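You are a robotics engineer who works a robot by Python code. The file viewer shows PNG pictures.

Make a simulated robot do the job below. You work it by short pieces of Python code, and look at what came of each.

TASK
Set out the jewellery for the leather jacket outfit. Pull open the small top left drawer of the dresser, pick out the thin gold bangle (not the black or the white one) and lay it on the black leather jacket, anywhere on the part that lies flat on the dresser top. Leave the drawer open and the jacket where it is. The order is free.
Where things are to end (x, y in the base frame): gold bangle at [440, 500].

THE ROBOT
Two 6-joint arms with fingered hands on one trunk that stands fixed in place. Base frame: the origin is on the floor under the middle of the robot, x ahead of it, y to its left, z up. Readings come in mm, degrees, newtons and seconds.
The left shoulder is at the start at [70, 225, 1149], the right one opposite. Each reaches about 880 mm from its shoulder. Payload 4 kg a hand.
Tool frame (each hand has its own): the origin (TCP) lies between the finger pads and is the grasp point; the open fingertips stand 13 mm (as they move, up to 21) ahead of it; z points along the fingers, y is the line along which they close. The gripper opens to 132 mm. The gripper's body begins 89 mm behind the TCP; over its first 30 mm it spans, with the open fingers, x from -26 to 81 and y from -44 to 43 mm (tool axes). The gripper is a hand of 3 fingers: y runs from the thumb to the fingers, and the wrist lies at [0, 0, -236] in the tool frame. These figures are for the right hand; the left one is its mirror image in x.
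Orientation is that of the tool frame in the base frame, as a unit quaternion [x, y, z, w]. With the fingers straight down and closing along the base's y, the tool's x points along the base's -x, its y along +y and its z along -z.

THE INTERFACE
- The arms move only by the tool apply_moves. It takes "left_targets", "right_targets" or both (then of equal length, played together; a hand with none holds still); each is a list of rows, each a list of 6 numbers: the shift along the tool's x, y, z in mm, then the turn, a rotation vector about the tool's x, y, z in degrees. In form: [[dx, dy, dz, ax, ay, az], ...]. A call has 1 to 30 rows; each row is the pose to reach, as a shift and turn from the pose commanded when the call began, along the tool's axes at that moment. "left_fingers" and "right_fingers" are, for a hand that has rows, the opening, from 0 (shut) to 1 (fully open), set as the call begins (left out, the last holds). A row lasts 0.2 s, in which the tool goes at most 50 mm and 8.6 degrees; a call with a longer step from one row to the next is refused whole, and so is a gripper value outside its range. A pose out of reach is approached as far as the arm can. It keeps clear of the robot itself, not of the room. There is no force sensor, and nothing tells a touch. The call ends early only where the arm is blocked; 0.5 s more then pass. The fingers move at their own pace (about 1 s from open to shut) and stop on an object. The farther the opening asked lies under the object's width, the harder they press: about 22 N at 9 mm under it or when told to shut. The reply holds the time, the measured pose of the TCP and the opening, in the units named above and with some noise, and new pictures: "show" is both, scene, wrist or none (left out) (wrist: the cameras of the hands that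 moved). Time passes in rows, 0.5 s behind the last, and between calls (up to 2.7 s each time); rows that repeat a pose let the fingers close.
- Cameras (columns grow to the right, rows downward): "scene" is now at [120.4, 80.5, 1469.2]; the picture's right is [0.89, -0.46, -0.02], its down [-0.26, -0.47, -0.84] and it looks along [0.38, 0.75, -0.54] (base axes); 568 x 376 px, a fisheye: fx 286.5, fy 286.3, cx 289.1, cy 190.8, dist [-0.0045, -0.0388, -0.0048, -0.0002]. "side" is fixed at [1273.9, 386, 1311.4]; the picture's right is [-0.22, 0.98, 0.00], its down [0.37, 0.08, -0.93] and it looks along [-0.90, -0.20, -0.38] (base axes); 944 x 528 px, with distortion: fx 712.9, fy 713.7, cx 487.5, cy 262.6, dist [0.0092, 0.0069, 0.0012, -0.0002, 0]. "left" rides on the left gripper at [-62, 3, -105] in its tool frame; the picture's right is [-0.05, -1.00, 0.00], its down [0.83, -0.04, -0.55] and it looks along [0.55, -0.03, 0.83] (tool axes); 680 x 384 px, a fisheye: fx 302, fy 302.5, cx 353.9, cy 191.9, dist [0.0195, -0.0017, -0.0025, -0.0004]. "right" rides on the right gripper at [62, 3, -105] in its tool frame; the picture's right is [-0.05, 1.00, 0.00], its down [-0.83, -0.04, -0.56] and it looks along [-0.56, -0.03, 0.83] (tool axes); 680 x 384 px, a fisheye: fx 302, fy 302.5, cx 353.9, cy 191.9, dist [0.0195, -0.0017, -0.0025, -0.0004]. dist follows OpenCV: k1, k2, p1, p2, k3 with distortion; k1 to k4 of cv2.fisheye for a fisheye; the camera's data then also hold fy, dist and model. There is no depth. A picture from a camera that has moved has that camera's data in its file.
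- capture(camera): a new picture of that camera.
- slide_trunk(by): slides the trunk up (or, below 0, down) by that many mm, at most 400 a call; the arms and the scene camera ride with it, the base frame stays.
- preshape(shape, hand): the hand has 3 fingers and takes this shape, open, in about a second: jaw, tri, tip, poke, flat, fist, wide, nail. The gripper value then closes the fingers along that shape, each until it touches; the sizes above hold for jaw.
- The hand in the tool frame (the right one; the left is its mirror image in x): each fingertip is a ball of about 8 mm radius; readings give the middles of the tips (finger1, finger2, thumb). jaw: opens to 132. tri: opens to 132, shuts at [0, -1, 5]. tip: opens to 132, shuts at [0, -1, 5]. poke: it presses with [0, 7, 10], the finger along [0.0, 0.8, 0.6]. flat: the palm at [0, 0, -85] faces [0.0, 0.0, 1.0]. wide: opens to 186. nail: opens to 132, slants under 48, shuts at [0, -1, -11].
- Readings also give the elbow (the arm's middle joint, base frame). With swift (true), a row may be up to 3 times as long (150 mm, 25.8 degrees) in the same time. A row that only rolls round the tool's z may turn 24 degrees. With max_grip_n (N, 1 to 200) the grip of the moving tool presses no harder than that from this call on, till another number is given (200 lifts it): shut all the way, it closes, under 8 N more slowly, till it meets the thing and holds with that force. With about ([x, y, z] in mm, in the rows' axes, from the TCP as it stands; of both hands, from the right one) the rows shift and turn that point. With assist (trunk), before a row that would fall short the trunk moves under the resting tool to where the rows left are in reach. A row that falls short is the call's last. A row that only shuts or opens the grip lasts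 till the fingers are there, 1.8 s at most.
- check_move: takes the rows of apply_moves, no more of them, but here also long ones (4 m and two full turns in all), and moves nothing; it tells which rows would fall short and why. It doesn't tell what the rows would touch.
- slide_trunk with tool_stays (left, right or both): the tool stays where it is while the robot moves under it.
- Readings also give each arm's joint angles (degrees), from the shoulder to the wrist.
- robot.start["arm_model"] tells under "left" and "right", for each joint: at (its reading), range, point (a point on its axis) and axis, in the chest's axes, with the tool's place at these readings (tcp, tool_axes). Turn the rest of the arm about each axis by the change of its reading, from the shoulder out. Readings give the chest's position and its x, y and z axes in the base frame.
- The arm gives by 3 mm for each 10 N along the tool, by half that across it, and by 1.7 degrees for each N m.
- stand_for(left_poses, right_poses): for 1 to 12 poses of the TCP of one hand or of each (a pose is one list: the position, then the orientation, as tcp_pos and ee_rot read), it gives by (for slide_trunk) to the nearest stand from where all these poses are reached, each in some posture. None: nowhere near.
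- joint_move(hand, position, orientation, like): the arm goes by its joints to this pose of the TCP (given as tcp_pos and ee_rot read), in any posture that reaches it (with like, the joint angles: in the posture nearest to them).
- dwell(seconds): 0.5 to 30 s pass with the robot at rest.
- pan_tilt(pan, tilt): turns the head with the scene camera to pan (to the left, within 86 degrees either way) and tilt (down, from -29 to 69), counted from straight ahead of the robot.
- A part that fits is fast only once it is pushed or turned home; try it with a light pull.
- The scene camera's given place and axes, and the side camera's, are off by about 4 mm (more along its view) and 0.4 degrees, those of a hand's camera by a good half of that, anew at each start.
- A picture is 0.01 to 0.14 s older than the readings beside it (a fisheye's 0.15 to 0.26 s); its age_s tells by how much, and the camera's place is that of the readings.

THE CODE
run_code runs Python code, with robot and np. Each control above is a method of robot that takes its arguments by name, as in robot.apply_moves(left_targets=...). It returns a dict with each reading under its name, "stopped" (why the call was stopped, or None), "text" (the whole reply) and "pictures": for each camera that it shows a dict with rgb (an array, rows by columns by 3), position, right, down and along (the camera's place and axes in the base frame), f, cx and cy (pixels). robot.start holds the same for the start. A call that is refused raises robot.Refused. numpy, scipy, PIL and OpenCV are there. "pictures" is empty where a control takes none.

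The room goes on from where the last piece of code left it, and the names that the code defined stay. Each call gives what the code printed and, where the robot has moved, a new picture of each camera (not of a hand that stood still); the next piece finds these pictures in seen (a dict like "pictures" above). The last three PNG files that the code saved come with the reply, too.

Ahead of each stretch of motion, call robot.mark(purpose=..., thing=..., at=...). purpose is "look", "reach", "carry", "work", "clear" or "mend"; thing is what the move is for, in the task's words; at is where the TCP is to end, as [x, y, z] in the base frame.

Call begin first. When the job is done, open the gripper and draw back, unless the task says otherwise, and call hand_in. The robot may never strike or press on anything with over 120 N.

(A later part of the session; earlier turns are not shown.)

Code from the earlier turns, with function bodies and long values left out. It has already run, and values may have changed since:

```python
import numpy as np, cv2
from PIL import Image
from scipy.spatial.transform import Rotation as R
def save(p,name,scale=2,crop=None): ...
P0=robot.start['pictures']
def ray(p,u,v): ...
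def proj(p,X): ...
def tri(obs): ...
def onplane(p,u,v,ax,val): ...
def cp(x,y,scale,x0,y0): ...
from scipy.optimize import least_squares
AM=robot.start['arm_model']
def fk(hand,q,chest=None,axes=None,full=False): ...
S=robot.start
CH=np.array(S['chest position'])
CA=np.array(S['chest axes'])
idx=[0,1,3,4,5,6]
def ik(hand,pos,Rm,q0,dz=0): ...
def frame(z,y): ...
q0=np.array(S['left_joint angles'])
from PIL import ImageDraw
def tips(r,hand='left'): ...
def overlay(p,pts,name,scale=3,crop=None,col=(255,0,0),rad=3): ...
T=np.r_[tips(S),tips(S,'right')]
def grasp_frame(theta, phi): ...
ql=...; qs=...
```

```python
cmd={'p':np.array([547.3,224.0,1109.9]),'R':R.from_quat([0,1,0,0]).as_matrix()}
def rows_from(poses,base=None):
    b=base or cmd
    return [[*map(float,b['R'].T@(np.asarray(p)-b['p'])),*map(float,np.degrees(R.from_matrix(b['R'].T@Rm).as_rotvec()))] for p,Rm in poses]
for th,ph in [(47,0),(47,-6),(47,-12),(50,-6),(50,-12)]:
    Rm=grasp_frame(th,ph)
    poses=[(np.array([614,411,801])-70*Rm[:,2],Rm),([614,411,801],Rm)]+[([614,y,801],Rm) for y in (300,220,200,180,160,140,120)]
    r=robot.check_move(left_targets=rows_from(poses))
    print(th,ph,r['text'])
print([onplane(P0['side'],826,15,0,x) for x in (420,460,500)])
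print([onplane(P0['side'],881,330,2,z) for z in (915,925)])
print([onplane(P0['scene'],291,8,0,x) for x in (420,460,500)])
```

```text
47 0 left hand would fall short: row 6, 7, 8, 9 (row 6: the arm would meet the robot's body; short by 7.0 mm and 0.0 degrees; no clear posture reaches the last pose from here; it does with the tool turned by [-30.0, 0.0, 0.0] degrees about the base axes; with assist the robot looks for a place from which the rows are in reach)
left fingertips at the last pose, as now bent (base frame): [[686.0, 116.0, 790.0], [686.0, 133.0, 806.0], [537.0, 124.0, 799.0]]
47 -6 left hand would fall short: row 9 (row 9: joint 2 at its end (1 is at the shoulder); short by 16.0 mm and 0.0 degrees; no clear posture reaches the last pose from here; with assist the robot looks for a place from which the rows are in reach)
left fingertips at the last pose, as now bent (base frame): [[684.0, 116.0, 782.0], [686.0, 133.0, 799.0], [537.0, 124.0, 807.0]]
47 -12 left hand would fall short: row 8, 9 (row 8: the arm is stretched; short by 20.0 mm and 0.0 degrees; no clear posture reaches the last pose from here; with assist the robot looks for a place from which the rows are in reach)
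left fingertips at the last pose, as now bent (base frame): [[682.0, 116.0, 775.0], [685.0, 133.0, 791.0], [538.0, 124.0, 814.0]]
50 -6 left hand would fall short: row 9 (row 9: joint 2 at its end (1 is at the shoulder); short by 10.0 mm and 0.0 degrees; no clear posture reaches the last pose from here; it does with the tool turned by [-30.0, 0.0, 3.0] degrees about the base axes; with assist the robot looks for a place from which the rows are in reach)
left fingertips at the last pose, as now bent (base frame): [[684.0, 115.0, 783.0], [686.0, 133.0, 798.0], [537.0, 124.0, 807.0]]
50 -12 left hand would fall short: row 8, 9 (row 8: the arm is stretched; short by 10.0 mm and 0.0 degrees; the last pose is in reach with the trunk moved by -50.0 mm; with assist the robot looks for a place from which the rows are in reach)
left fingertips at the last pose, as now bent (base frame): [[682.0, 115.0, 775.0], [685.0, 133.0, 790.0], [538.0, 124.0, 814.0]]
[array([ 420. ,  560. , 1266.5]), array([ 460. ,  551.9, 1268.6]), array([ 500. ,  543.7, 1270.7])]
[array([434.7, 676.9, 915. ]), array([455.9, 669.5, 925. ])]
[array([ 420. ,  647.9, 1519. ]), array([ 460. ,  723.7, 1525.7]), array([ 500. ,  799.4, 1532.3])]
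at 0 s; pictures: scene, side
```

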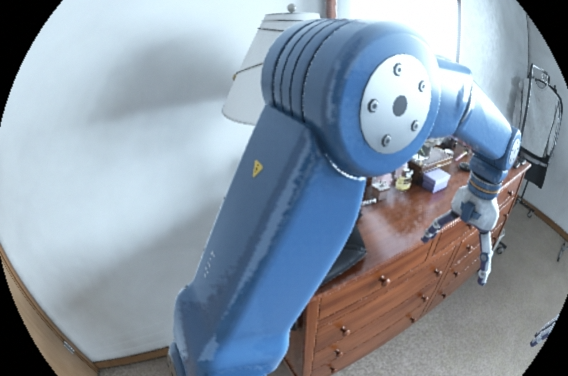

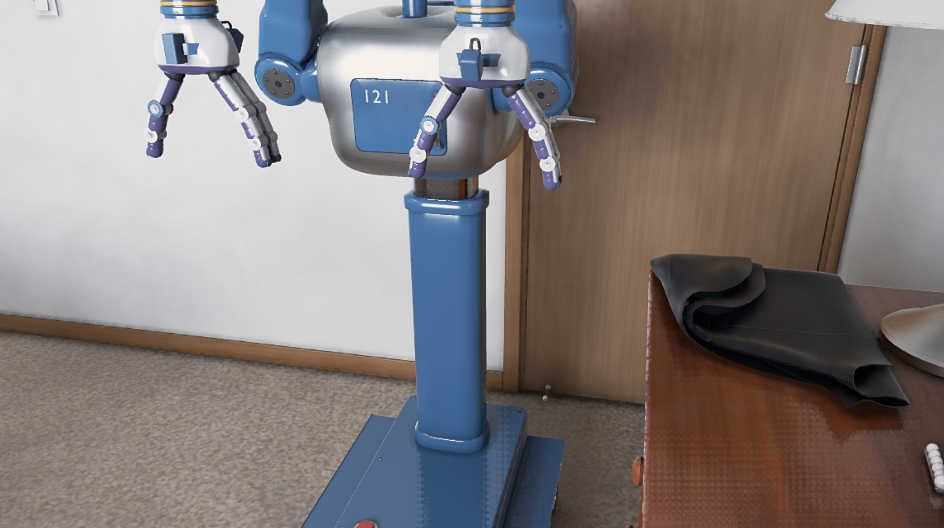

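```python
from scipy.spatial.transform import Slerp
from math import comb
def path(ctrl,R1,vmax=40,wmax=7.8,rot_span=(0,1),ease=True,base=None,nmin=2):
    b=base or cmd
    C=np.array([b['p']]+[np.asarray(c,float) for c in ctrl]); k=len(C)-1
    sl=Slerp([0,1],R.from_matrix([b['R'],R1]))
    for n in range(nmin,31):
        u=np.arange(n+1)/n
        if ease:
            tt=np.linspace(0,1,401); v=np.minimum(1,np.minimum(tt/.18+.25,(1-tt)/.3+.15)); s=np.r_[0,np.cumsum((v[1:]+v[:-1])/2)]; s/=s[-1]; u=np.interp(u,tt,s)
        Pp=sum(comb(k,i)*((1-u)**(k-i)*u**i)[:,None]*C[i] for i in range(k+1))
        Rs=sl(np.clip((u-rot_span[0])/(rot_span[1]-rot_span[0]),0,1))
        dv=np.linalg.norm(np.diff(Pp,axis=0),axis=1).max(); dw=np.degrees((Rs[:-1].inv()*Rs[1:]).magnitude()).max()
        if dv<=vmax and dw<=wmax: break
    else: raise Exception('too long')
    return [(Pp[i],Rs[i].as_matrix()) for i in range(1,n+1)]
def go(poses,**kw):
    r=robot.apply_moves(left_targets=rows_from(poses),**kw)
    if r['stopped'] is None: cmd['p']=np.array(poses[-1][0],float);cmd['R']=poses[-1][1]
    Rm=R.from_quat(r['left_ee_rot']).as_matrix()
    print('stopped',r['stopped'],'t',r['t'],'tcp',r['left_tcp_pos'],'err',(np.array(r['left_tcp_pos'])-poses[-1][0]).round(1),np.degrees(R.from_matrix(Rm@poses[-1][1].T).as_rotvec()).round(1),'gap',r['left_finger_gap'],'tips',r['left_fingertips'],'q',r['left_joint angles'])
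    return r
KN=np.array([614,411,801.]); RG=grasp_frame(47,-6)
pre=KN-70*RG[:,2]
ps=path([[590,270,930],pre],RG)
print(len(ps),pre); print(np.array([p for p,_ in ps]))
c=robot.check_move(left_targets=rows_from(ps)); print(c['text'])
if 'short' not in c['text']:
    robot.mark(purpose='reach',thing='knob of the small top left drawer',at=list(map(float,KN)))
    r=go(ps,left_fingers=0.45)
```

```text
16 [619.4 363.3 851.9]
[[ 550.   226.9 1098.7]
 [ 554.8  232.5 1078.8]
 [ 560.8  240.2 1054. ]
 [ 566.8  248.5 1030.3]
 [ 572.6  257.2 1007.7]
 [ 578.3  266.5  986.3]
 [ 583.8  276.3  965.9]
 [ 589.1  286.7  946.7]
 [ 594.3  297.5  928.6]
 [ 599.4  308.9  911.7]
 [ 604.3  320.8  895.8]
 [ 609.1  333.2  881.1]
 [ 613.2  344.5  869.1]
 [ 616.2  353.5  860.5]
 [ 618.2  359.8  854.9]
 [ 619.4  363.3  851.9]]
every row is in reach
left fingertips at the last pose, as now bent (base frame): [[689.0, 359.0, 833.0], [691.0, 377.0, 849.0], [542.0, 367.0, 858.0]]
stopped None t 4.2 tcp [616.8, 365.0, 853.4] err [-2.6  1.7  1.5] [-0.   0.5  0.2] gap 59.0 tips [[-12.1, 36.6, 4.7], [12.1, 37.2, 4.8], [1.0, -39.3, 3.7]] q [113.2, -2.7, 0.0, 70.1, -49.0, -61.8, 32.0]
at 4 s; pictures: scene, left, side
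```

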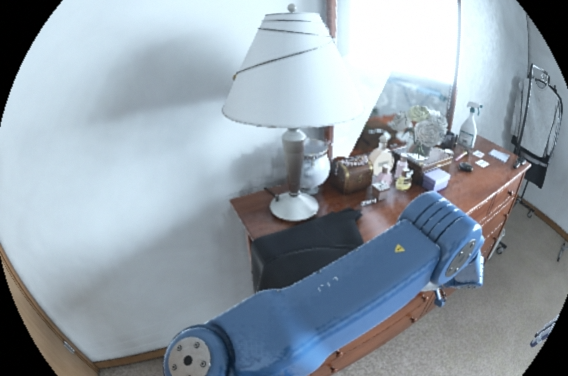

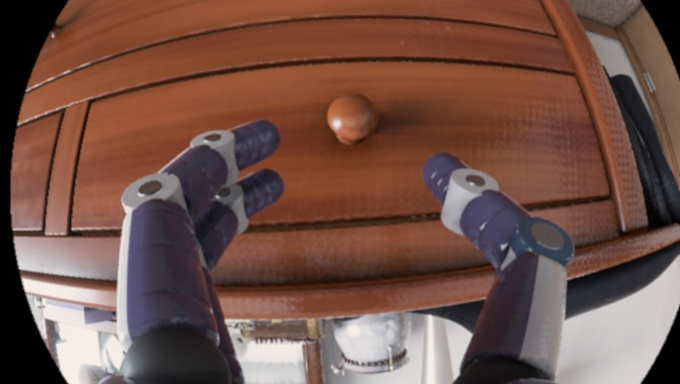

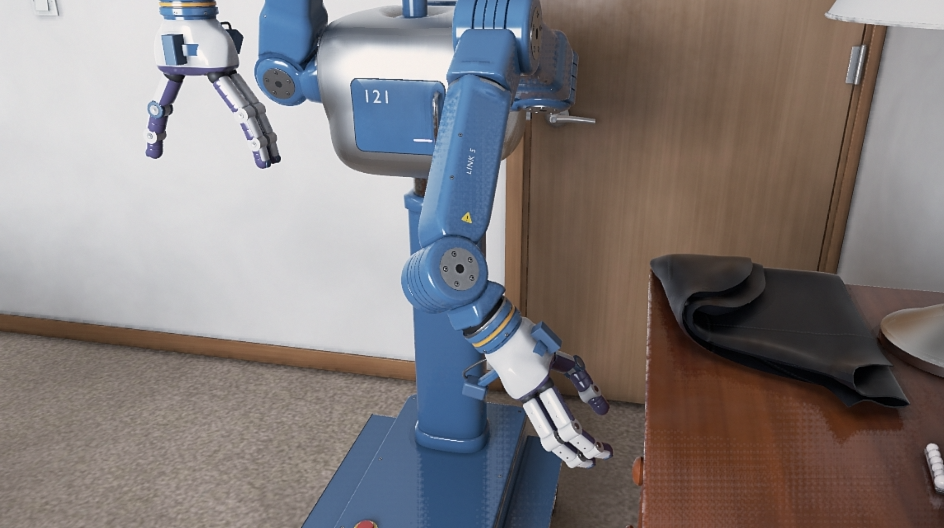

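```python
P1=dict(seen); print({k:v for k,v in r.items() if k not in('pictures','text')})
save(P1['left'],'a.png',8,(300,70,410,170))
overlay(P1['side'],np.r_[tips(r),[KN]],'b.png',5,(480,290,680,500))
save(P1['scene'],'c.png',6,(220,170,400,310))
print(tri([(P1['left'],352,117),(P0['left'],*cp(870,54,4,0,0))]))
print(tri([(P1['left'],352,117),(P0['left'],*cp(870,54,4,0,0)),(P0['right'],*cp(752,482,4,440,0))]))
print(tri([(P1['left'],352,117),(P1['side'],639+5.5,471+1.5)]))
print(P1['left']['position'])
```

```text
{'stopped': None, 't': 4.2, 'left_tcp_pos': [616.8, 365.0, 853.4], 'left_ee_rot': [0.67, 0.643, 0.221, -0.296], 'left_finger_gap': 59.0, 'left_shape': 'jaw', 'left_fingertips': [[-12.1, 36.6, 4.7], [12.1, 37.2, 4.8], [1.0, -39.3, 3.7]], 'left_joint angles': [113.2, -2.7, 0.0, 70.1, -49.0, -61.8, 32.0], 'left_elbow': [379.5, 211.4, 1247.2], 'right_tcp_pos': [532.5, -110.7, 1110.4], 'right_ee_rot': [0.005, 1.0, 0.0, 0.0], 'right_finger_gap': 131.8, 'right_shape': 'jaw', 'right_fingertips': [[11.7, 74.3, 4.9], [-11.3, 74.3, 4.9], [0.7, -74.5, 4.0]], 'right_joint angles': [161.3, -18.8, 0.0, 89.2, 18.6, -70.9, -89.2], 'right_elbow': [197.9, -122.9, 1425.2], "left joints allow a turn about the tool's z of": [200.0, -140.0], 'trunk travel left (down, up)': [-682.0, 158.0], 'chest position': [23.4, 0.3, 1148.3], 'chest axes': [[0.9998, 0.0, -0.0193], [0.0, 1.0, -0.0001], [0.0193, 0.0001, 0.9998]], 'head pan, tilt': [62.6, 32.0]}
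(array([611.8, 415. , 798.7]), [0.4, 0.4])
(array([613.2, 413. , 799.3]), [1.7, 1.8, 3.1])
(array([611.4, 414.9, 798.7]), [0.1, 0.1])
[623.7 247.6 885. ]
at 4 s; pictures: a.png, b.png, c.png
```

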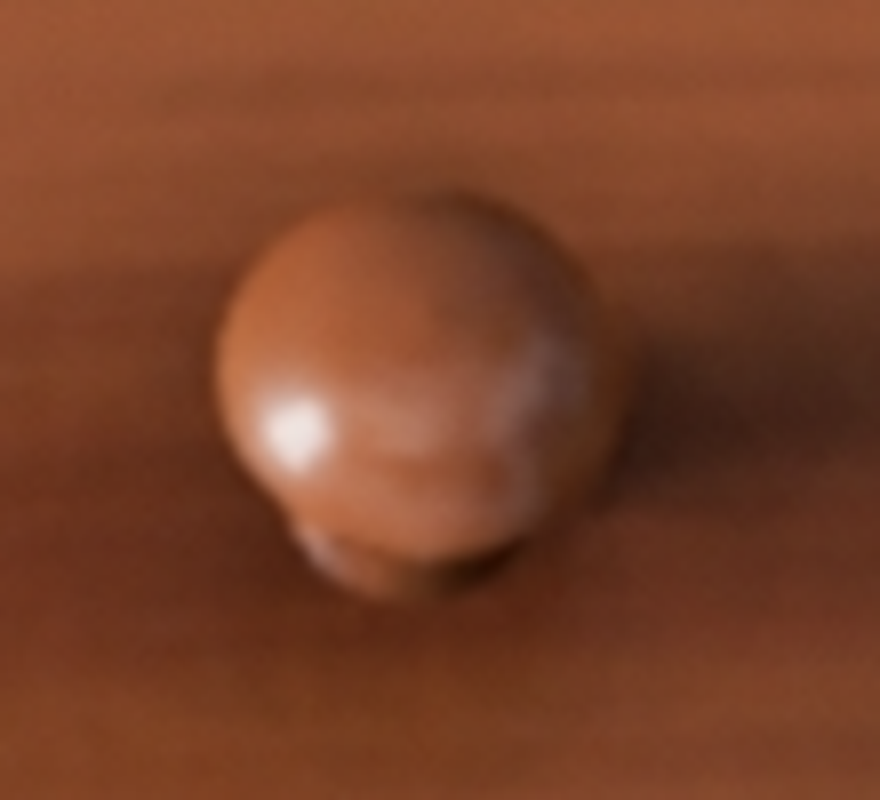

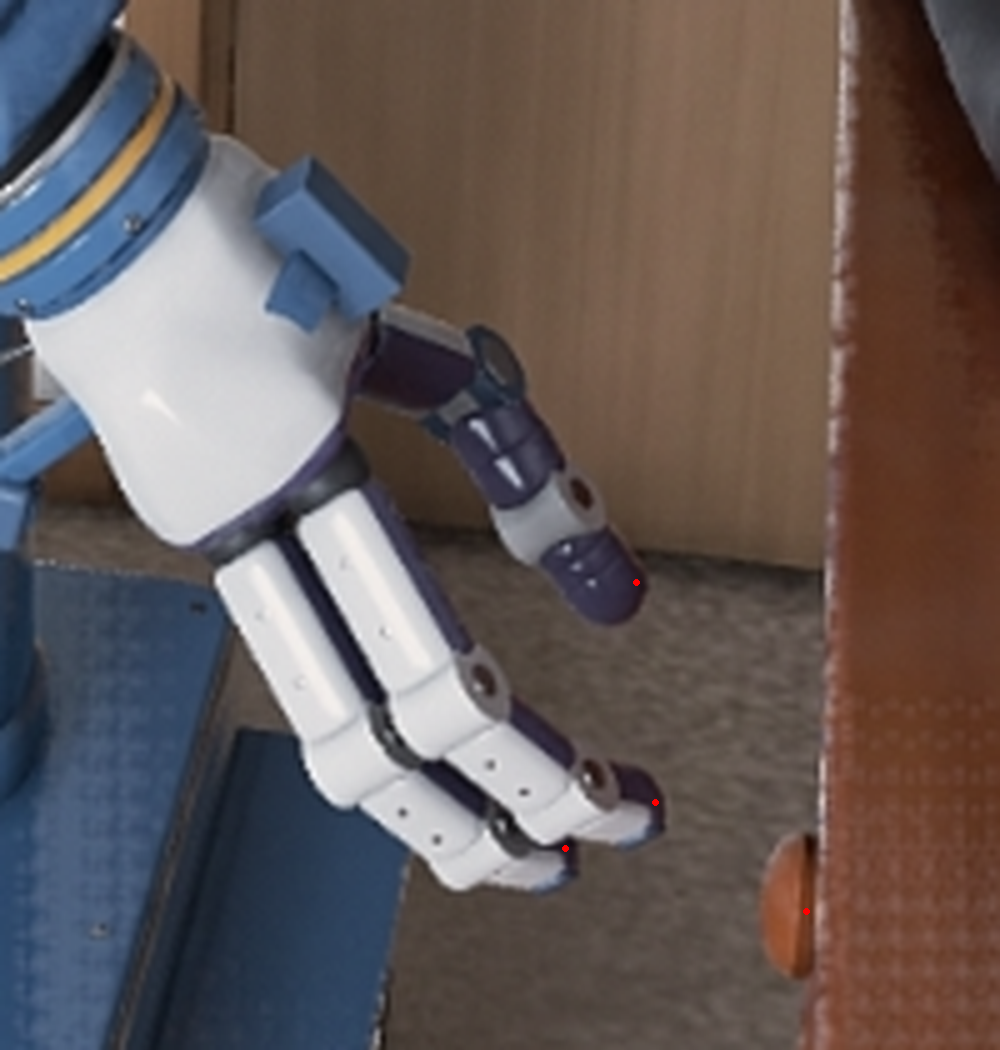

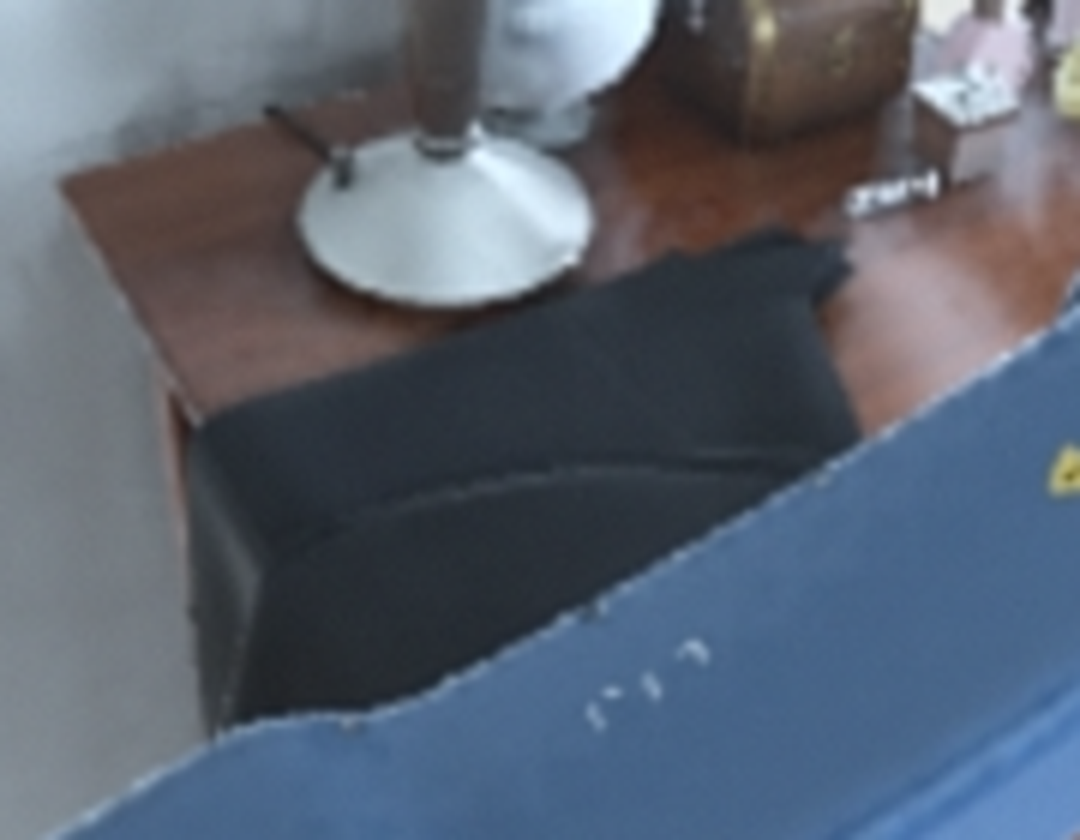

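```python
KN=np.array([611.7,414.5,799.]); G=KN+1.0*RG[:,2]+[1.0,-0.5,-0.5]
robot.mark(purpose='reach',thing='knob of the small top left drawer',at=list(map(float,G)))
ps=path([G],RG,vmax=20)
r=go(ps,show='wrist')
P2=r['pictures']
overlay(P2['left'],np.r_[tips(r),[KN]],'a.png',3,(200,100,520,320))
```

```text
stopped None t 5.6 tcp [610.9, 417.3, 796.0] err [-1.7  2.6 -1.8] [-0.1  0.6  0.2] gap 59.0 tips [[-12.1, 36.6, 4.7], [12.1, 37.2, 4.8], [1.0, -39.3, 3.7]] q [105.7, 3.6, 0.0, 66.3, -55.6, -57.6, 33.6]
at 6 s; pictures: scene, left, side, a.png
```

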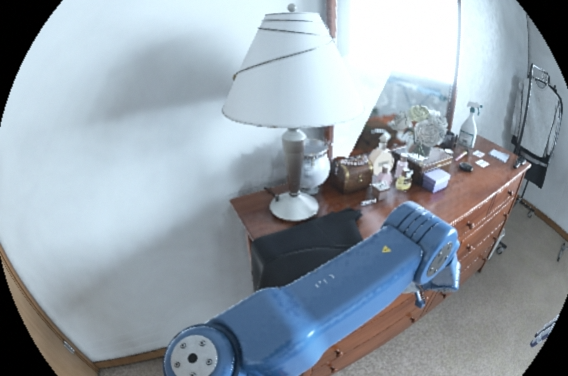

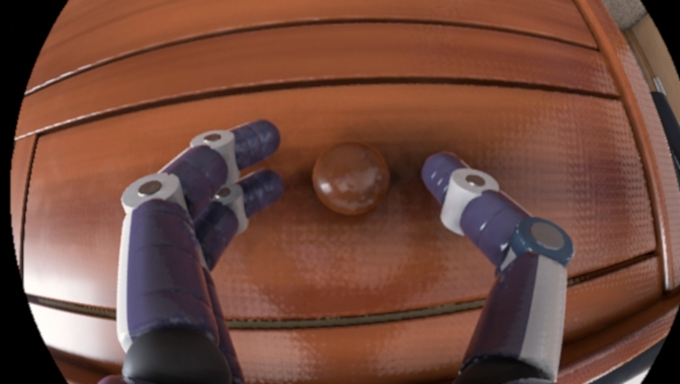

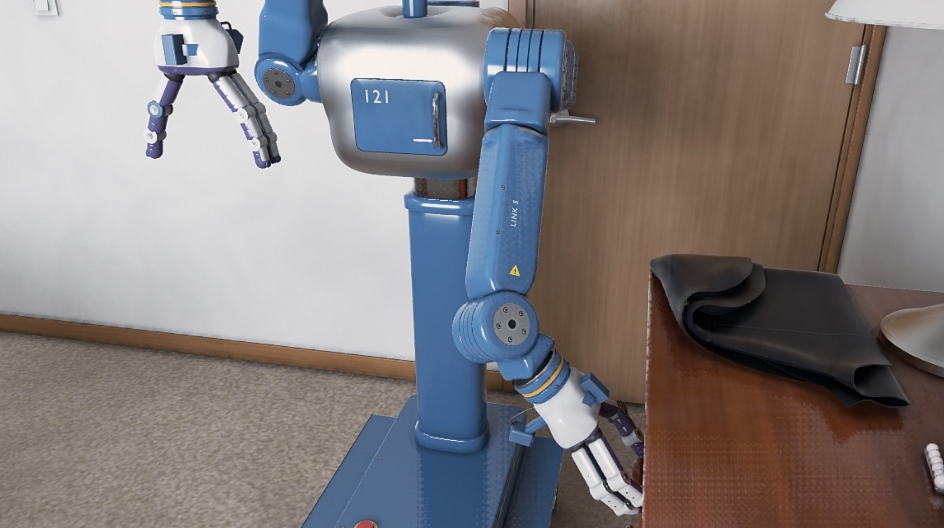

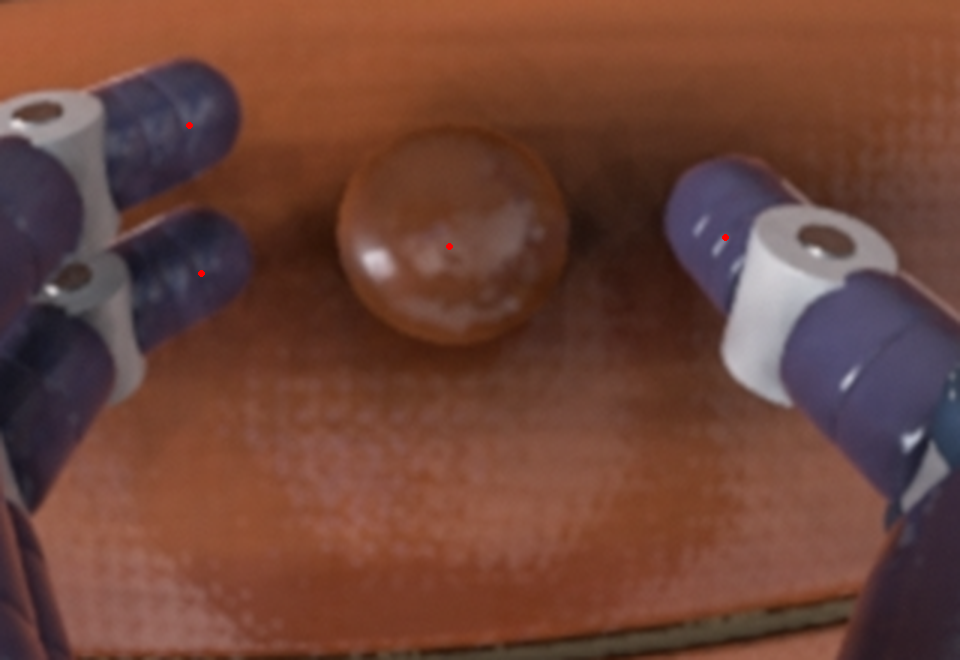

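```python
r=go([(cmd['p'].copy(),cmd['R'])],left_fingers=0.0,show='wrist')
overlay(r['pictures']['left'],np.r_[tips(r),[KN]],'a.png',3,(200,100,520,320))
print(tips(r))
```

```text
stopped None t 7.7 tcp [611.5, 415.9, 796.5] err [-1.1  1.2 -1.3] [-0.1  0.4  0.1] gap 18.3 tips [[-12.2, 17.0, 5.8], [12.0, 14.2, 4.9], [-0.1, -23.2, 5.1]] q [105.8, 3.6, 0.0, 66.3, -55.6, -57.5, 33.6]
[[627.  410.9 782.1]
 [626.1 428.  799.5]
 [588.  419.3 795.3]]
at 8 s; pictures: scene, left, side, a.png
```

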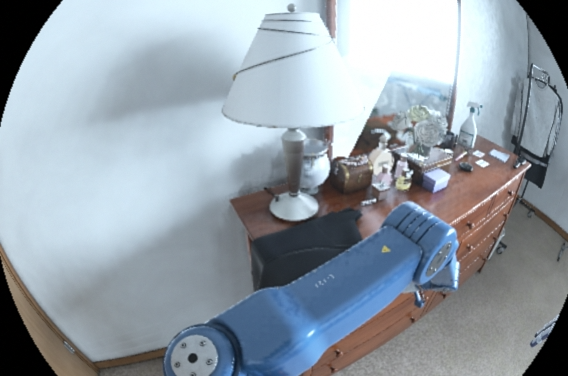

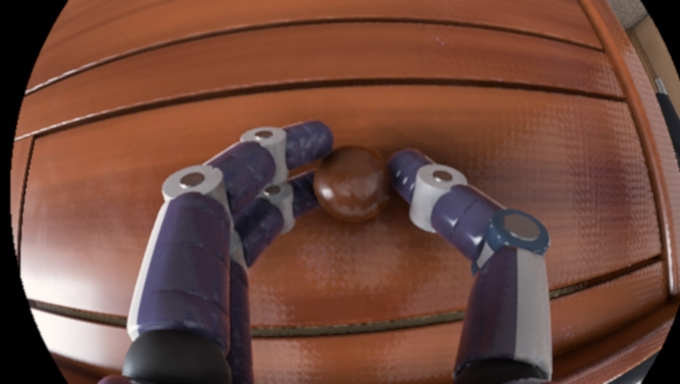

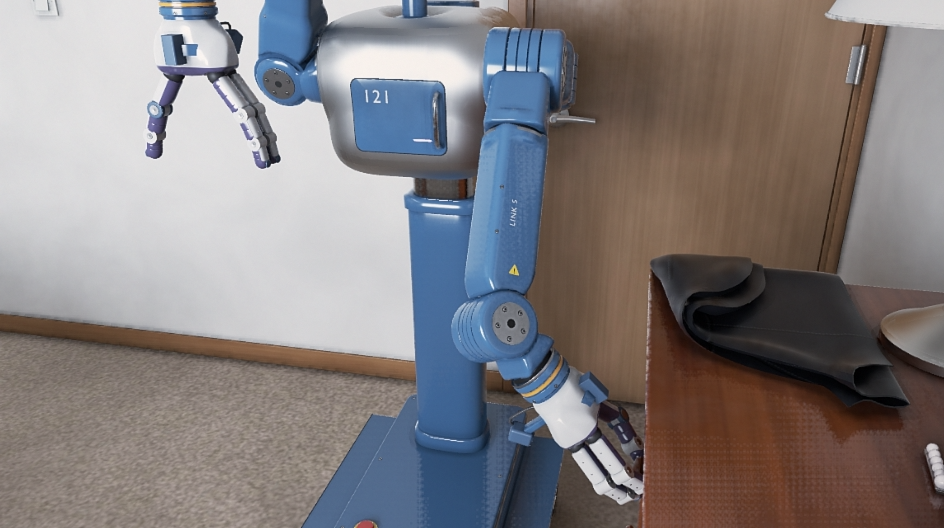

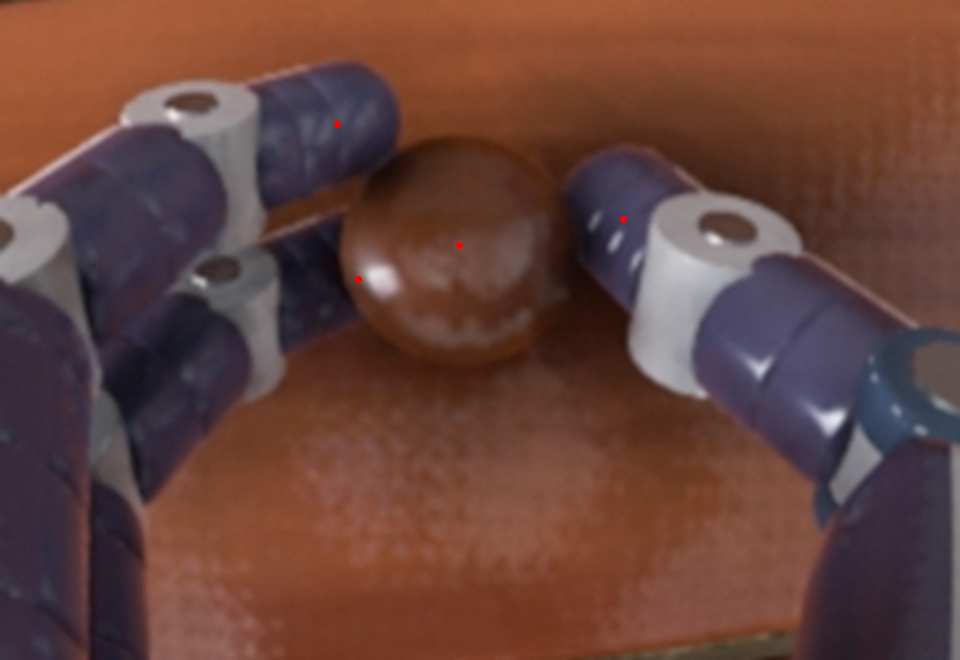

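```python
E=cmd['p']+[0,-210,0]
robot.mark(purpose='work',thing='small top left drawer',at=list(map(float,E)))
ps=path([E],RG,vmax=18)
print(len(ps))
r=go(ps)
```

```text
14
stopped None t 10.9 tcp [611.4, 207.6, 794.9] err [-1.2  2.9 -2.9] [0.1 0.4 0.4] gap 16.6 tips [[-11.5, 12.7, 3.4], [11.0, 12.5, 5.0], [0.1, -19.2, 2.7]] q [101.6, -19.8, 0.0, 55.2, -36.9, -71.1, 37.5]
at 11 s; pictures: scene, left, side
```

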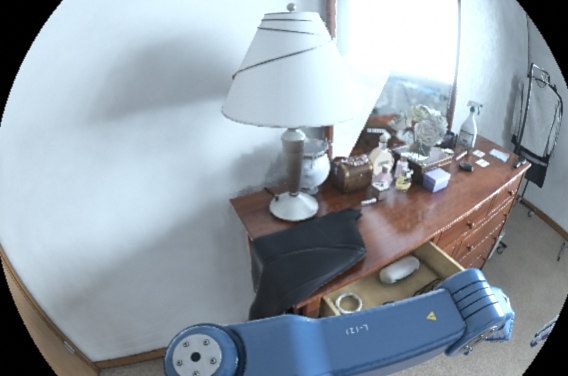

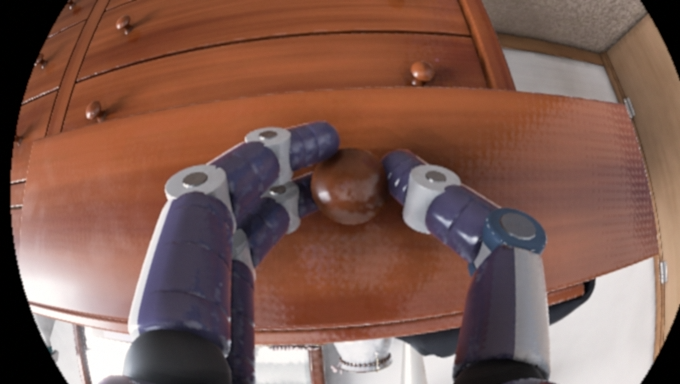

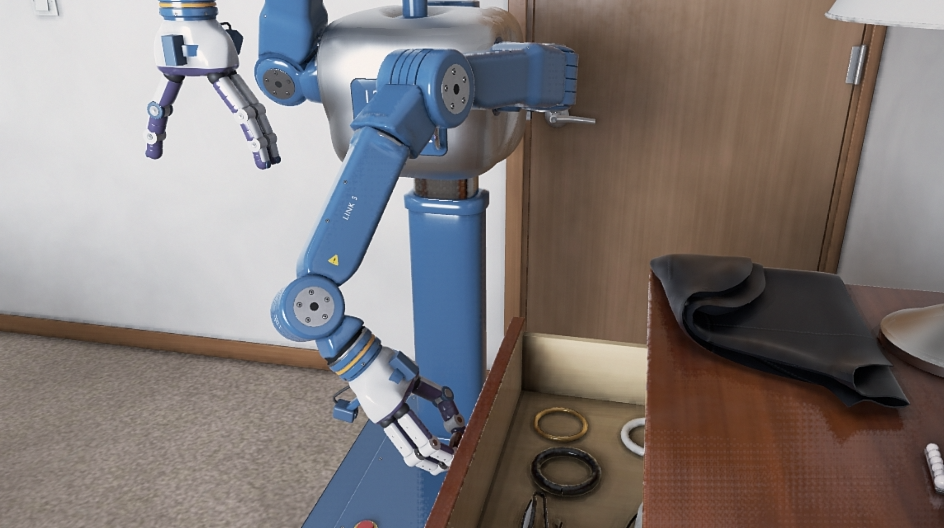

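```python
P3=dict(seen)
save(P3['side'],'a.png',5,(470,300,680,528))
save(P3['scene'],'b.png',6,(240,200,480,340))
for z in (735,745,755):
    print(z,[onplane(P3['side'],u+5.5,v+1.5,2,z) for u,v in [(561,424),(534,424),(588,424),(561,407),(561,441),(566,471),(522,390),(644,405),(645,436)]])
print([onplane(P3['side'],u+5.5,v+1.5,0,400) for u,v in [(522,390),(644,405),(524,334),(646,345),(519,318)]])
print('white',tri([(P3['side'],645+5.5,436+1.5),(P3['scene'],348.5+2.5,303)]))
```

```text
735 [array([452.2, 312.7, 735. ]), array([460.3, 276.7, 735. ]), array([444.1, 348.7, 735. ]), array([411.5, 307.9, 735. ]), array([489.9, 317.1, 735. ]), array([548.9, 330.3, 735. ]), array([380.2, 246.5, 735. ]), array([380.5, 422.7, 735. ]), array([454.4, 425. , 735. ])]
745 [array([466.4, 313.9, 745. ]), array([474.4, 278.6, 745. ]), array([458.5, 349.3, 745. ]), array([426.5, 309.2, 745. ]), array([503.5, 318.3, 745. ]), array([561.4, 331.3, 745. ]), array([395.7, 248.9, 745. ]), array([396. , 422.1, 745. ]), array([468.7, 424.3, 745. ])]
755 [array([480.7, 315.2, 755. ]), array([488.5, 280.5, 755. ]), array([472.9, 350. , 755. ]), array([441.4, 310.6, 755. ]), array([517.1, 319.5, 755. ]), array([574. , 332.3, 755. ]), array([411.2, 251.3, 755. ]), array([411.5, 421.5, 755. ]), array([482.9, 423.6, 755. ])]
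[array([400. , 249.5, 747.8]), array([400. , 421.9, 747.6]), array([400. , 250.4, 839. ]), array([400. , 416.7, 841.8]), array([400. , 242.9, 863.1])]
white (array([494.8, 427.2, 765.6]), [4.6, 4.6])
at 11 s; pictures: a.png, b.png
```

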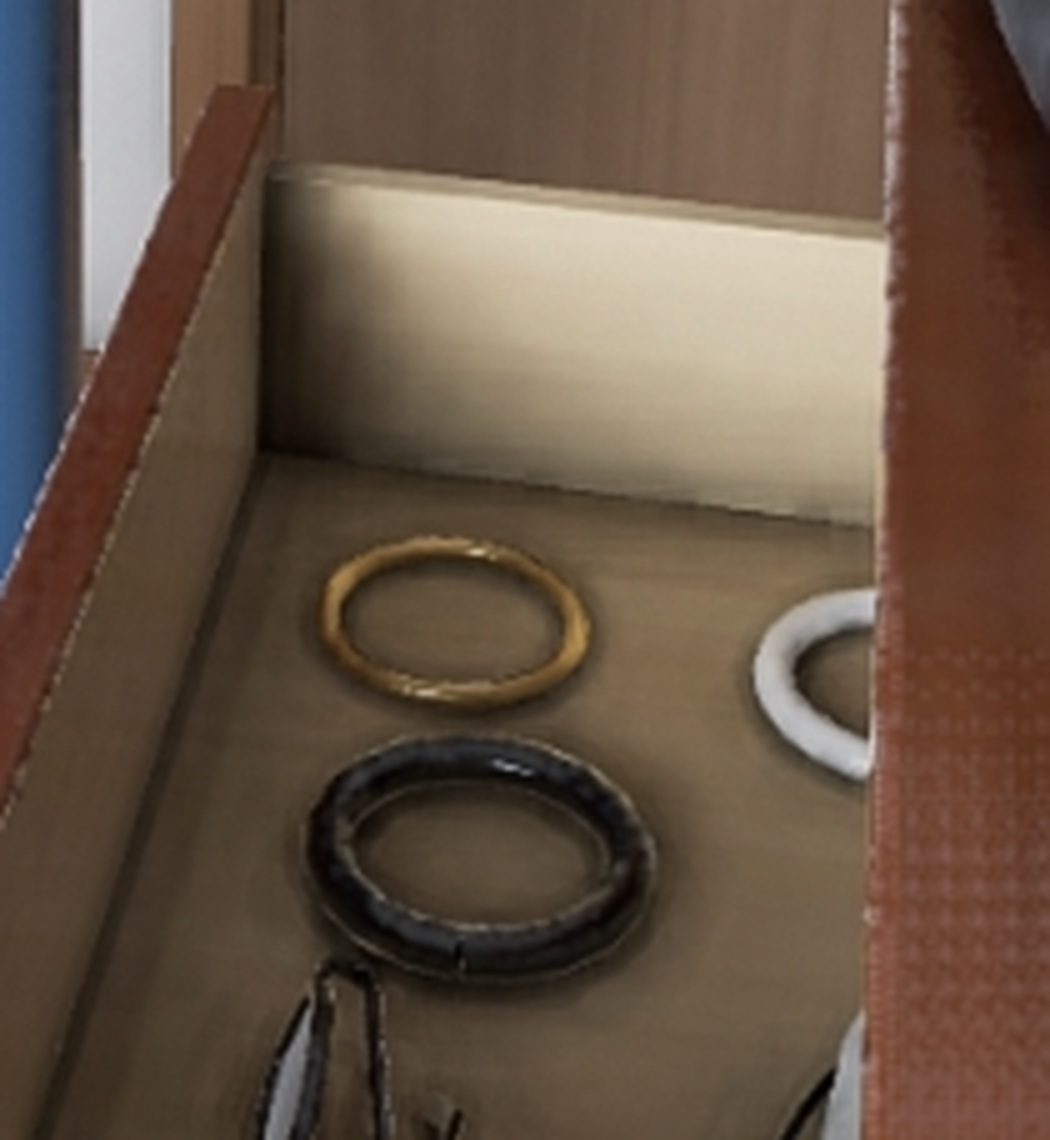

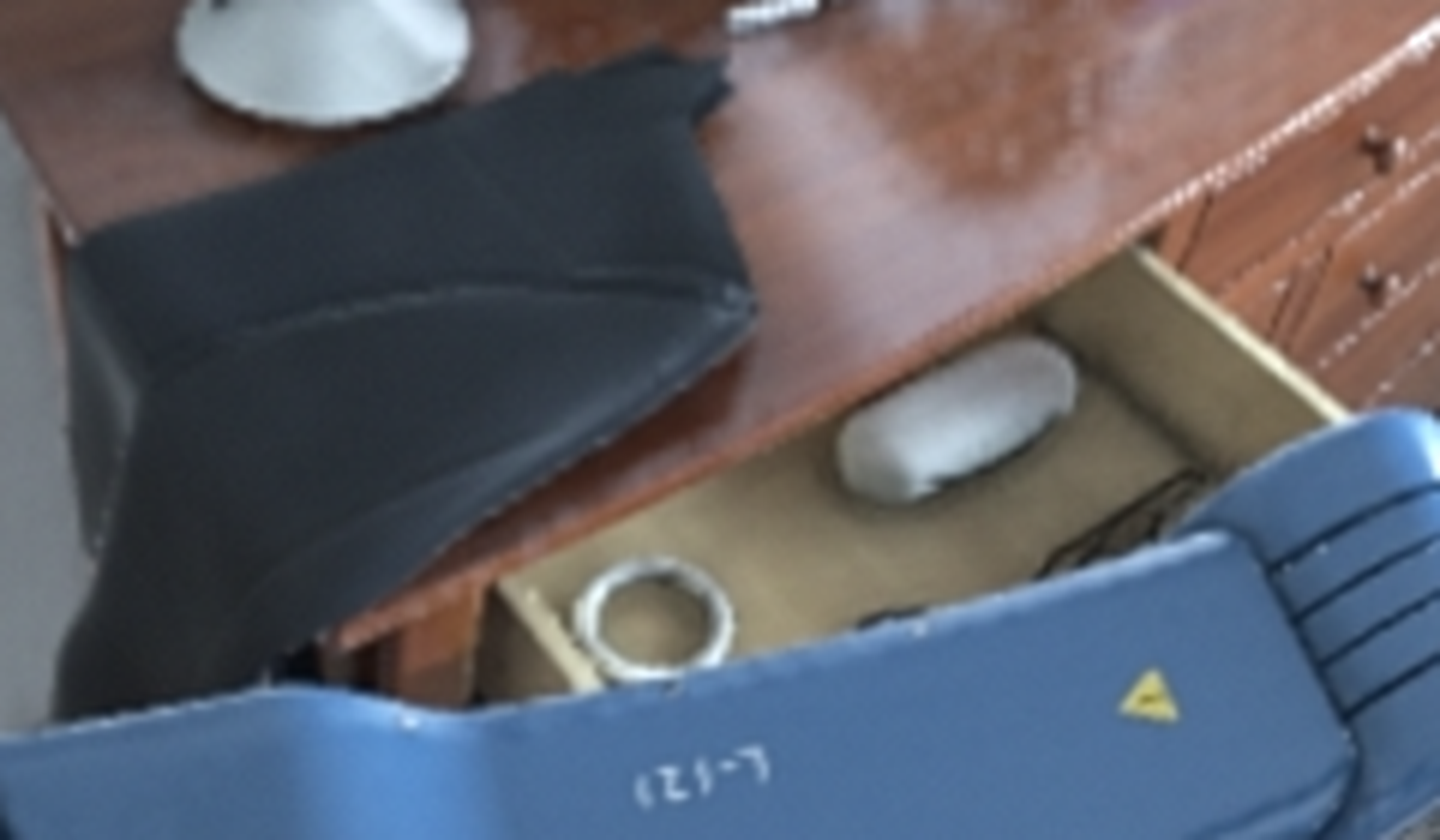

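```python
E=cmd['p']+[0,-30,0]
ps=path([E],RG,vmax=14)
c=robot.check_move(left_targets=rows_from(ps)); print(len(ps),c['text'])
if 'short' not in c['text']:
    robot.mark(purpose='work',thing='small top left drawer',at=list(map(float,E)))
    r=go(ps)
```

```text
3 every row is in reach
left fingertips at the last pose, as now bent (base frame): [[622.0, 170.0, 786.0], [623.0, 189.0, 801.0], [591.0, 178.0, 798.0]]
stopped None t 11.8 tcp [610.1, 178.4, 794.8] err [-2.5  3.7 -3. ] [0.2 0.6 0.4] gap 16.6 tips [[-11.5, 12.7, 3.4], [11.0, 12.5, 5.0], [0.1, -19.2, 2.7]] q [99.1, -22.3, 0.0, 49.9, -35.5, -75.0, 37.5]
at 12 s; pictures: scene, left, side
```

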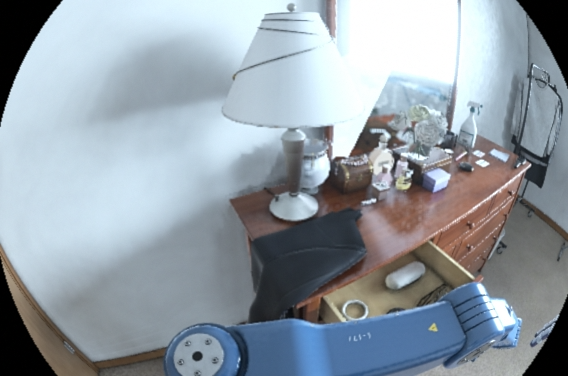

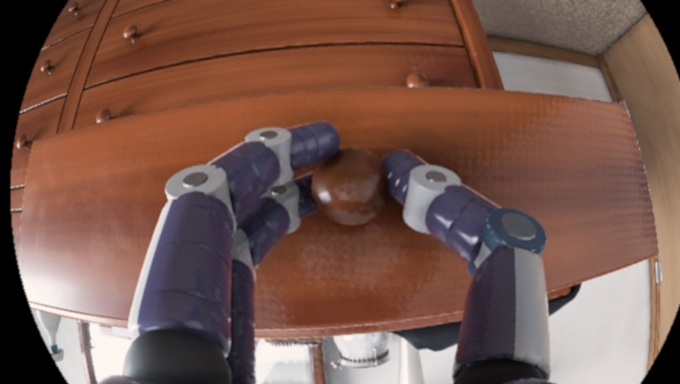

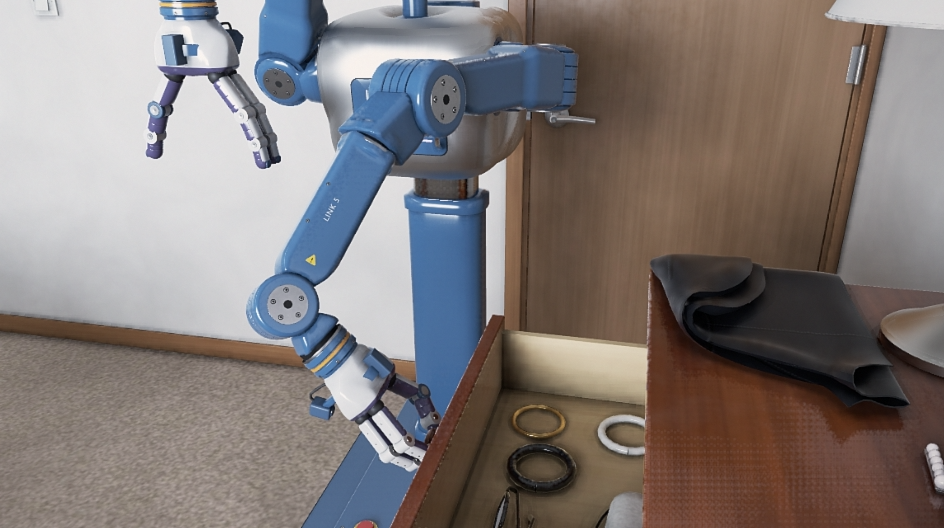

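```python
P4=dict(seen)
for z in (745,751,757):
    print(z,[onplane(P4['side'],u+5.5,v+1.5,2,z) for u,v in [(539,421.5),(512,421),(566,422),(541,467),(625,435),(501,388)]])
print([onplane(P4['side'],u+5.5,v+1.5,0,390) for u,v in [(492,315),(503,315)]])
print('white',tri([(P4['side'],625+5.5,435+1.5),(P4['scene'],354.5+2.5,310)]))
def handpts(w):
    pts=[]
    for z,yy in [(13,w),(-10,w+4),(-40,max(w,55)),(-65,max(.8*w,50)),(-89,45),(-138,45)]:
        for x in (-24,0,24) if z>-80 else (-30,0,30):
            for y in (-yy,0,yy): pts.append([x,y,z])
    for z in (-89,-125):
        for y in (-18,18): pts.append([-82,y,z])
    for z in (-100,-145):
        for y in (-15,15): pts.append([52,y,z])
    for z in (-180,-236,-280):
        for a in range(0,360,45): pts.append([(36 if z>-200 else 58)*np.cos(np.radians(a)),(36 if z>-200 else 58)*np.sin(np.radians(a)),z])
    return np.array(pts,float)
BOX={'front':([388,207,735],[862,227,861]),'top':([300,407,866],[1900,900,910]),'side':([390,227,735],[403,450,843]),'jacket':([300,430,900],[640,660,970]),'shade':([290,552,1265],[640,920,1500])}
def clear(poses,w):
    H=handpts(w);out={}
    for i,(p,Rm) in enumerate(poses):
        W=p+H@Rm.T
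        for k,(lo,hi) in BOX.items():
            d=np.linalg.norm(np.maximum(0,np.maximum(np.array(lo)-W,W-np.array(hi))),axis=1).min()
            out.setdefault(k,[]).append(round(d))
    return out
def path_fn(fn,vmax=40,wmax=7.8,nmin=2):
    tt=np.linspace(0,1,401); v=np.minimum(1,np.minimum(tt/.15+.3,(1-tt)/.25+.2)); s=np.r_[0,np.cumsum((v[1:]+v[:-1])/2)]; s/=s[-1]
    uu=np.linspace(0,1,201); F=[fn(u) for u in uu]
    cost=[max(np.linalg.norm(F[i+1][0]-F[i][0])/vmax,np.degrees(R.from_matrix(F[i][1].T@F[i+1][1]).magnitude())/wmax) for i in range(200)]
    cs=np.r_[0,np.cumsum(cost)]
    for n in range(nmin,31):
        ss=np.interp(np.arange(n+1)/n,tt,s)*cs[-1]
        if np.diff(ss).max()<=1: break
    else: raise Exception('too long')
    return [fn(u) for u in np.interp(ss,cs,uu)[1:]]
def bez(C,u):
    C=np.array(C,float);k=len(C)-1;return sum(comb(k,i)*(1-u)**(k-i)*u**i*C[i] for i in range(k+1))
def sm(u,a,b):
    t=np.clip((u-a)/(b-a),0,1);return t*t*(3-2*t)
RD=R.from_quat([0,1,0,0]).as_matrix()
H1=np.array([475,318,870.]); p0=cmd['p'].copy()
def f1(u):
    p=bez([p0,[610,140,850],[590,130,960],[485,300,975],H1],u)
    a=np.clip(u/.7,0,1); a=1-(1-a)**1.5
    Rm=R.from_rotvec([0,0,np.radians(90)*sm(u,.25,1.0)]).as_matrix()@grasp_frame(47+43*a,-6*(1-a))
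    return p,Rm
print(f1(1)[1]); 
ps=path_fn(f1); print(len(ps)); print(np.array([p for p,_ in ps]))
for k,v in clear(ps,60).items(): print(k,v)
print(robot.check_move(left_targets=rows_from(ps))['text'])
```

```text
745 [array([467.3, 284.3, 745. ]), array([474.1, 248.5, 745. ]), array([460.4, 320. , 745. ]), array([560.7, 300.5, 745. ]), array([472.3, 398.7, 745. ]), array([397.2, 218.1, 745. ])]
751 [array([475.8, 285.4, 751. ]), array([482.6, 250. , 751. ]), array([469. , 320.7, 751. ]), array([568.2, 301.4, 751. ]), array([480.7, 398.6, 751. ]), array([406.5, 219.9, 751. ])]
757 [array([484.4, 286.4, 757. ]), array([491.1, 251.4, 757. ]), array([477.6, 321.4, 757. ]), array([575.8, 302.3, 757. ]), array([489.2, 398.4, 757. ]), array([415.7, 221.6, 757. ])]
[array([390. , 202.6, 858.4]), array([390. , 218.4, 860.1])]
white (array([496.1, 400.6, 763. ]), [2.5, 2.5])
[[-1.  0. -0.]
 [ 0.  1.  0.]
 [ 0.  0. -1.]]
18
[[612.  169.3 806.8]
 [609.7 161.5 825.5]
 [603.9 156.9 851.2]
 [593.9 159.7 878.1]
 [583.9 167.3 896.4]
 [574.6 176.4 908.9]
 [565.7 186.3 918.1]
 [556.9 197.  925.1]
 [548.1 208.3 930.2]
 [539.1 220.3 933.5]
 [530.  233.  935.2]
 [520.7 246.5 934.9]
 [511.  260.8 932.3]
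 [501.  276.1 926.6]
 [490.8 292.1 916.2]
 [481.9 306.5 900. ]
 [476.7 315.1 881.7]
 [475.  318.  870. ]]
front [11, 18, 23, 21, 27, 36, 43, 48, 54, 59, 61, 61, 58, 53, 42, 32, 29, 31]
top [216, 221, 223, 219, 206, 191, 175, 160, 144, 128, 113, 98, 82, 67, 51, 35, 28, 25]
side [153, 152, 148, 141, 134, 128, 124, 120, 117, 113, 109, 105, 99, 92, 81, 68, 56, 50]
jacket [248, 251, 250, 244, 229, 214, 198, 182, 165, 149, 132, 116, 101, 86, 71, 58, 51, 52]
shade [534, 514, 477, 435, 400, 372, 349, 325, 303, 284, 268, 254, 243, 228, 214, 206, 207, 210]
left hand would fall short: row 2, 3, 4, 5, 6 (row 2: the arm would meet the robot's body; short by 8.0 mm and 2.0 degrees; another posture of the arm reaches the last pose; with assist the robot looks for a place from which the rows are in reach)
left fingertips at the last pose, as now bent (base frame): [[485.0, 332.0, 867.0], [461.0, 331.0, 865.0], [473.0, 300.0, 868.0]]
at 12 s; pictures: scene, side
```

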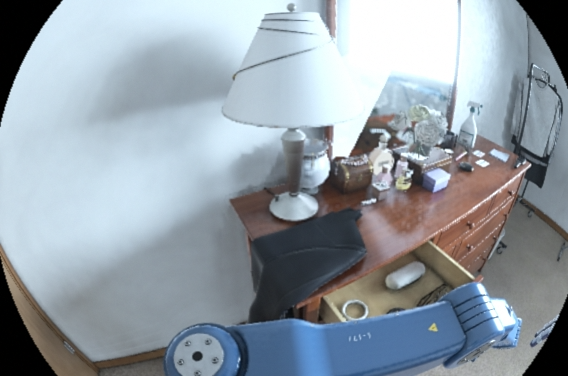

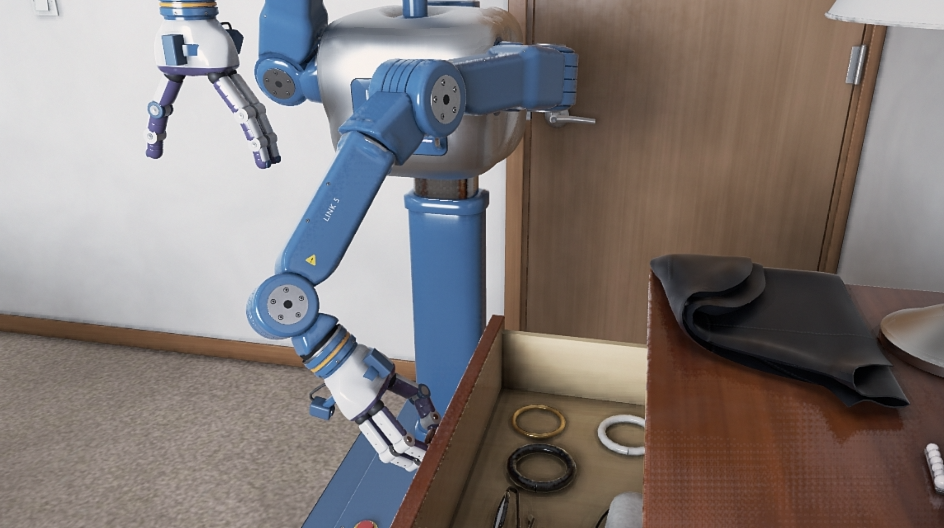

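```python
BOX['front']=([388,204,735],[862,222,861])
def f1(u):
    p=bez([p0,[612,152,835],[590,150,960],[485,300,965],H1],u)
    a=np.clip(u/.42,0,1); a=1-(1-a)**2
    Rm=R.from_rotvec([0,0,np.radians(90)*sm(u,.25,1.0)]).as_matrix()@grasp_frame(47+43*a,-6*(1-a))
    return p,Rm
ps=path_fn(f1); print(len(ps)); print(np.array([np.r_[p,p-236*Rm[:,2]] for p,Rm in ps]))
for k,v in clear(ps,60).items(): print(k,v)
print(robot.check_move(left_targets=rows_from(ps))['text'])
```

```text
20
[[ 612.5  173.1  800.5  630.    23.   981.7]
 [ 612.2  170.6  806.2  628.2   40.1 1002.2]
 [ 611.1  167.7  815.4  624.6   63.8 1026.9]
 [ 609.   165.6  827.5  619.2   90.  1050.9]
 [ 605.   165.1  843.7  611.3  119.1 1075.1]
 [ 596.5  168.9  867.3  599.   152.6 1102.7]
 [ 584.6  178.3  889.6  585.   176.7 1125.6]
 [ 574.3  188.3  903.4  574.3  188.3 1139.4]
 [ 564.9  198.5  913.   564.9  198.5 1149. ]
 [ 555.7  208.9  920.1  555.7  208.9 1156.1]
 [ 546.7  219.7  925.1  546.7  219.7 1161.1]
 [ 537.6  230.9  928.3  537.6  230.9 1164.3]
 [ 528.5  242.6  929.8  528.5  242.6 1165.8]
 [ 519.2  254.9  929.4  519.2  254.9 1165.4]
 [ 509.6  267.8  926.8  509.6  267.8 1162.8]
 [ 499.6  281.5  921.1  499.6  281.5 1157.1]
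 [ 490.1  295.   911.6  490.1  295.  1147.6]
 [ 482.   307.   897.6  482.   307.  1133.6]
 [ 476.7  315.1  881.   476.7  315.1 1117. ]
 [ 475.   318.   870.   475.   318.  1106. ]]
front [4, 6, 9, 11, 13, 9, 16, 29, 39, 46, 51, 54, 56, 55, 53, 47, 39, 34, 34, 36]
top [214, 216, 217, 218, 214, 202, 193, 179, 163, 147, 132, 117, 102, 88, 75, 61, 47, 35, 28, 25]
side [153, 152, 151, 149, 145, 138, 128, 121, 116, 113, 110, 106, 103, 99, 94, 87, 78, 66, 55, 50]
jacket [247, 248, 249, 247, 233, 216, 200, 191, 183, 169, 152, 137, 122, 108, 94, 80, 68, 58, 52, 52]
shade [535, 518, 485, 448, 408, 363, 332, 318, 308, 294, 281, 269, 258, 247, 238, 224, 213, 206, 207, 210]
every row is in reach
left fingertips at the last pose, as now bent (base frame): [[485.0, 332.0, 867.0], [461.0, 331.0, 865.0], [473.0, 300.0, 868.0]]
at 12 s; pictures: scene, side
```

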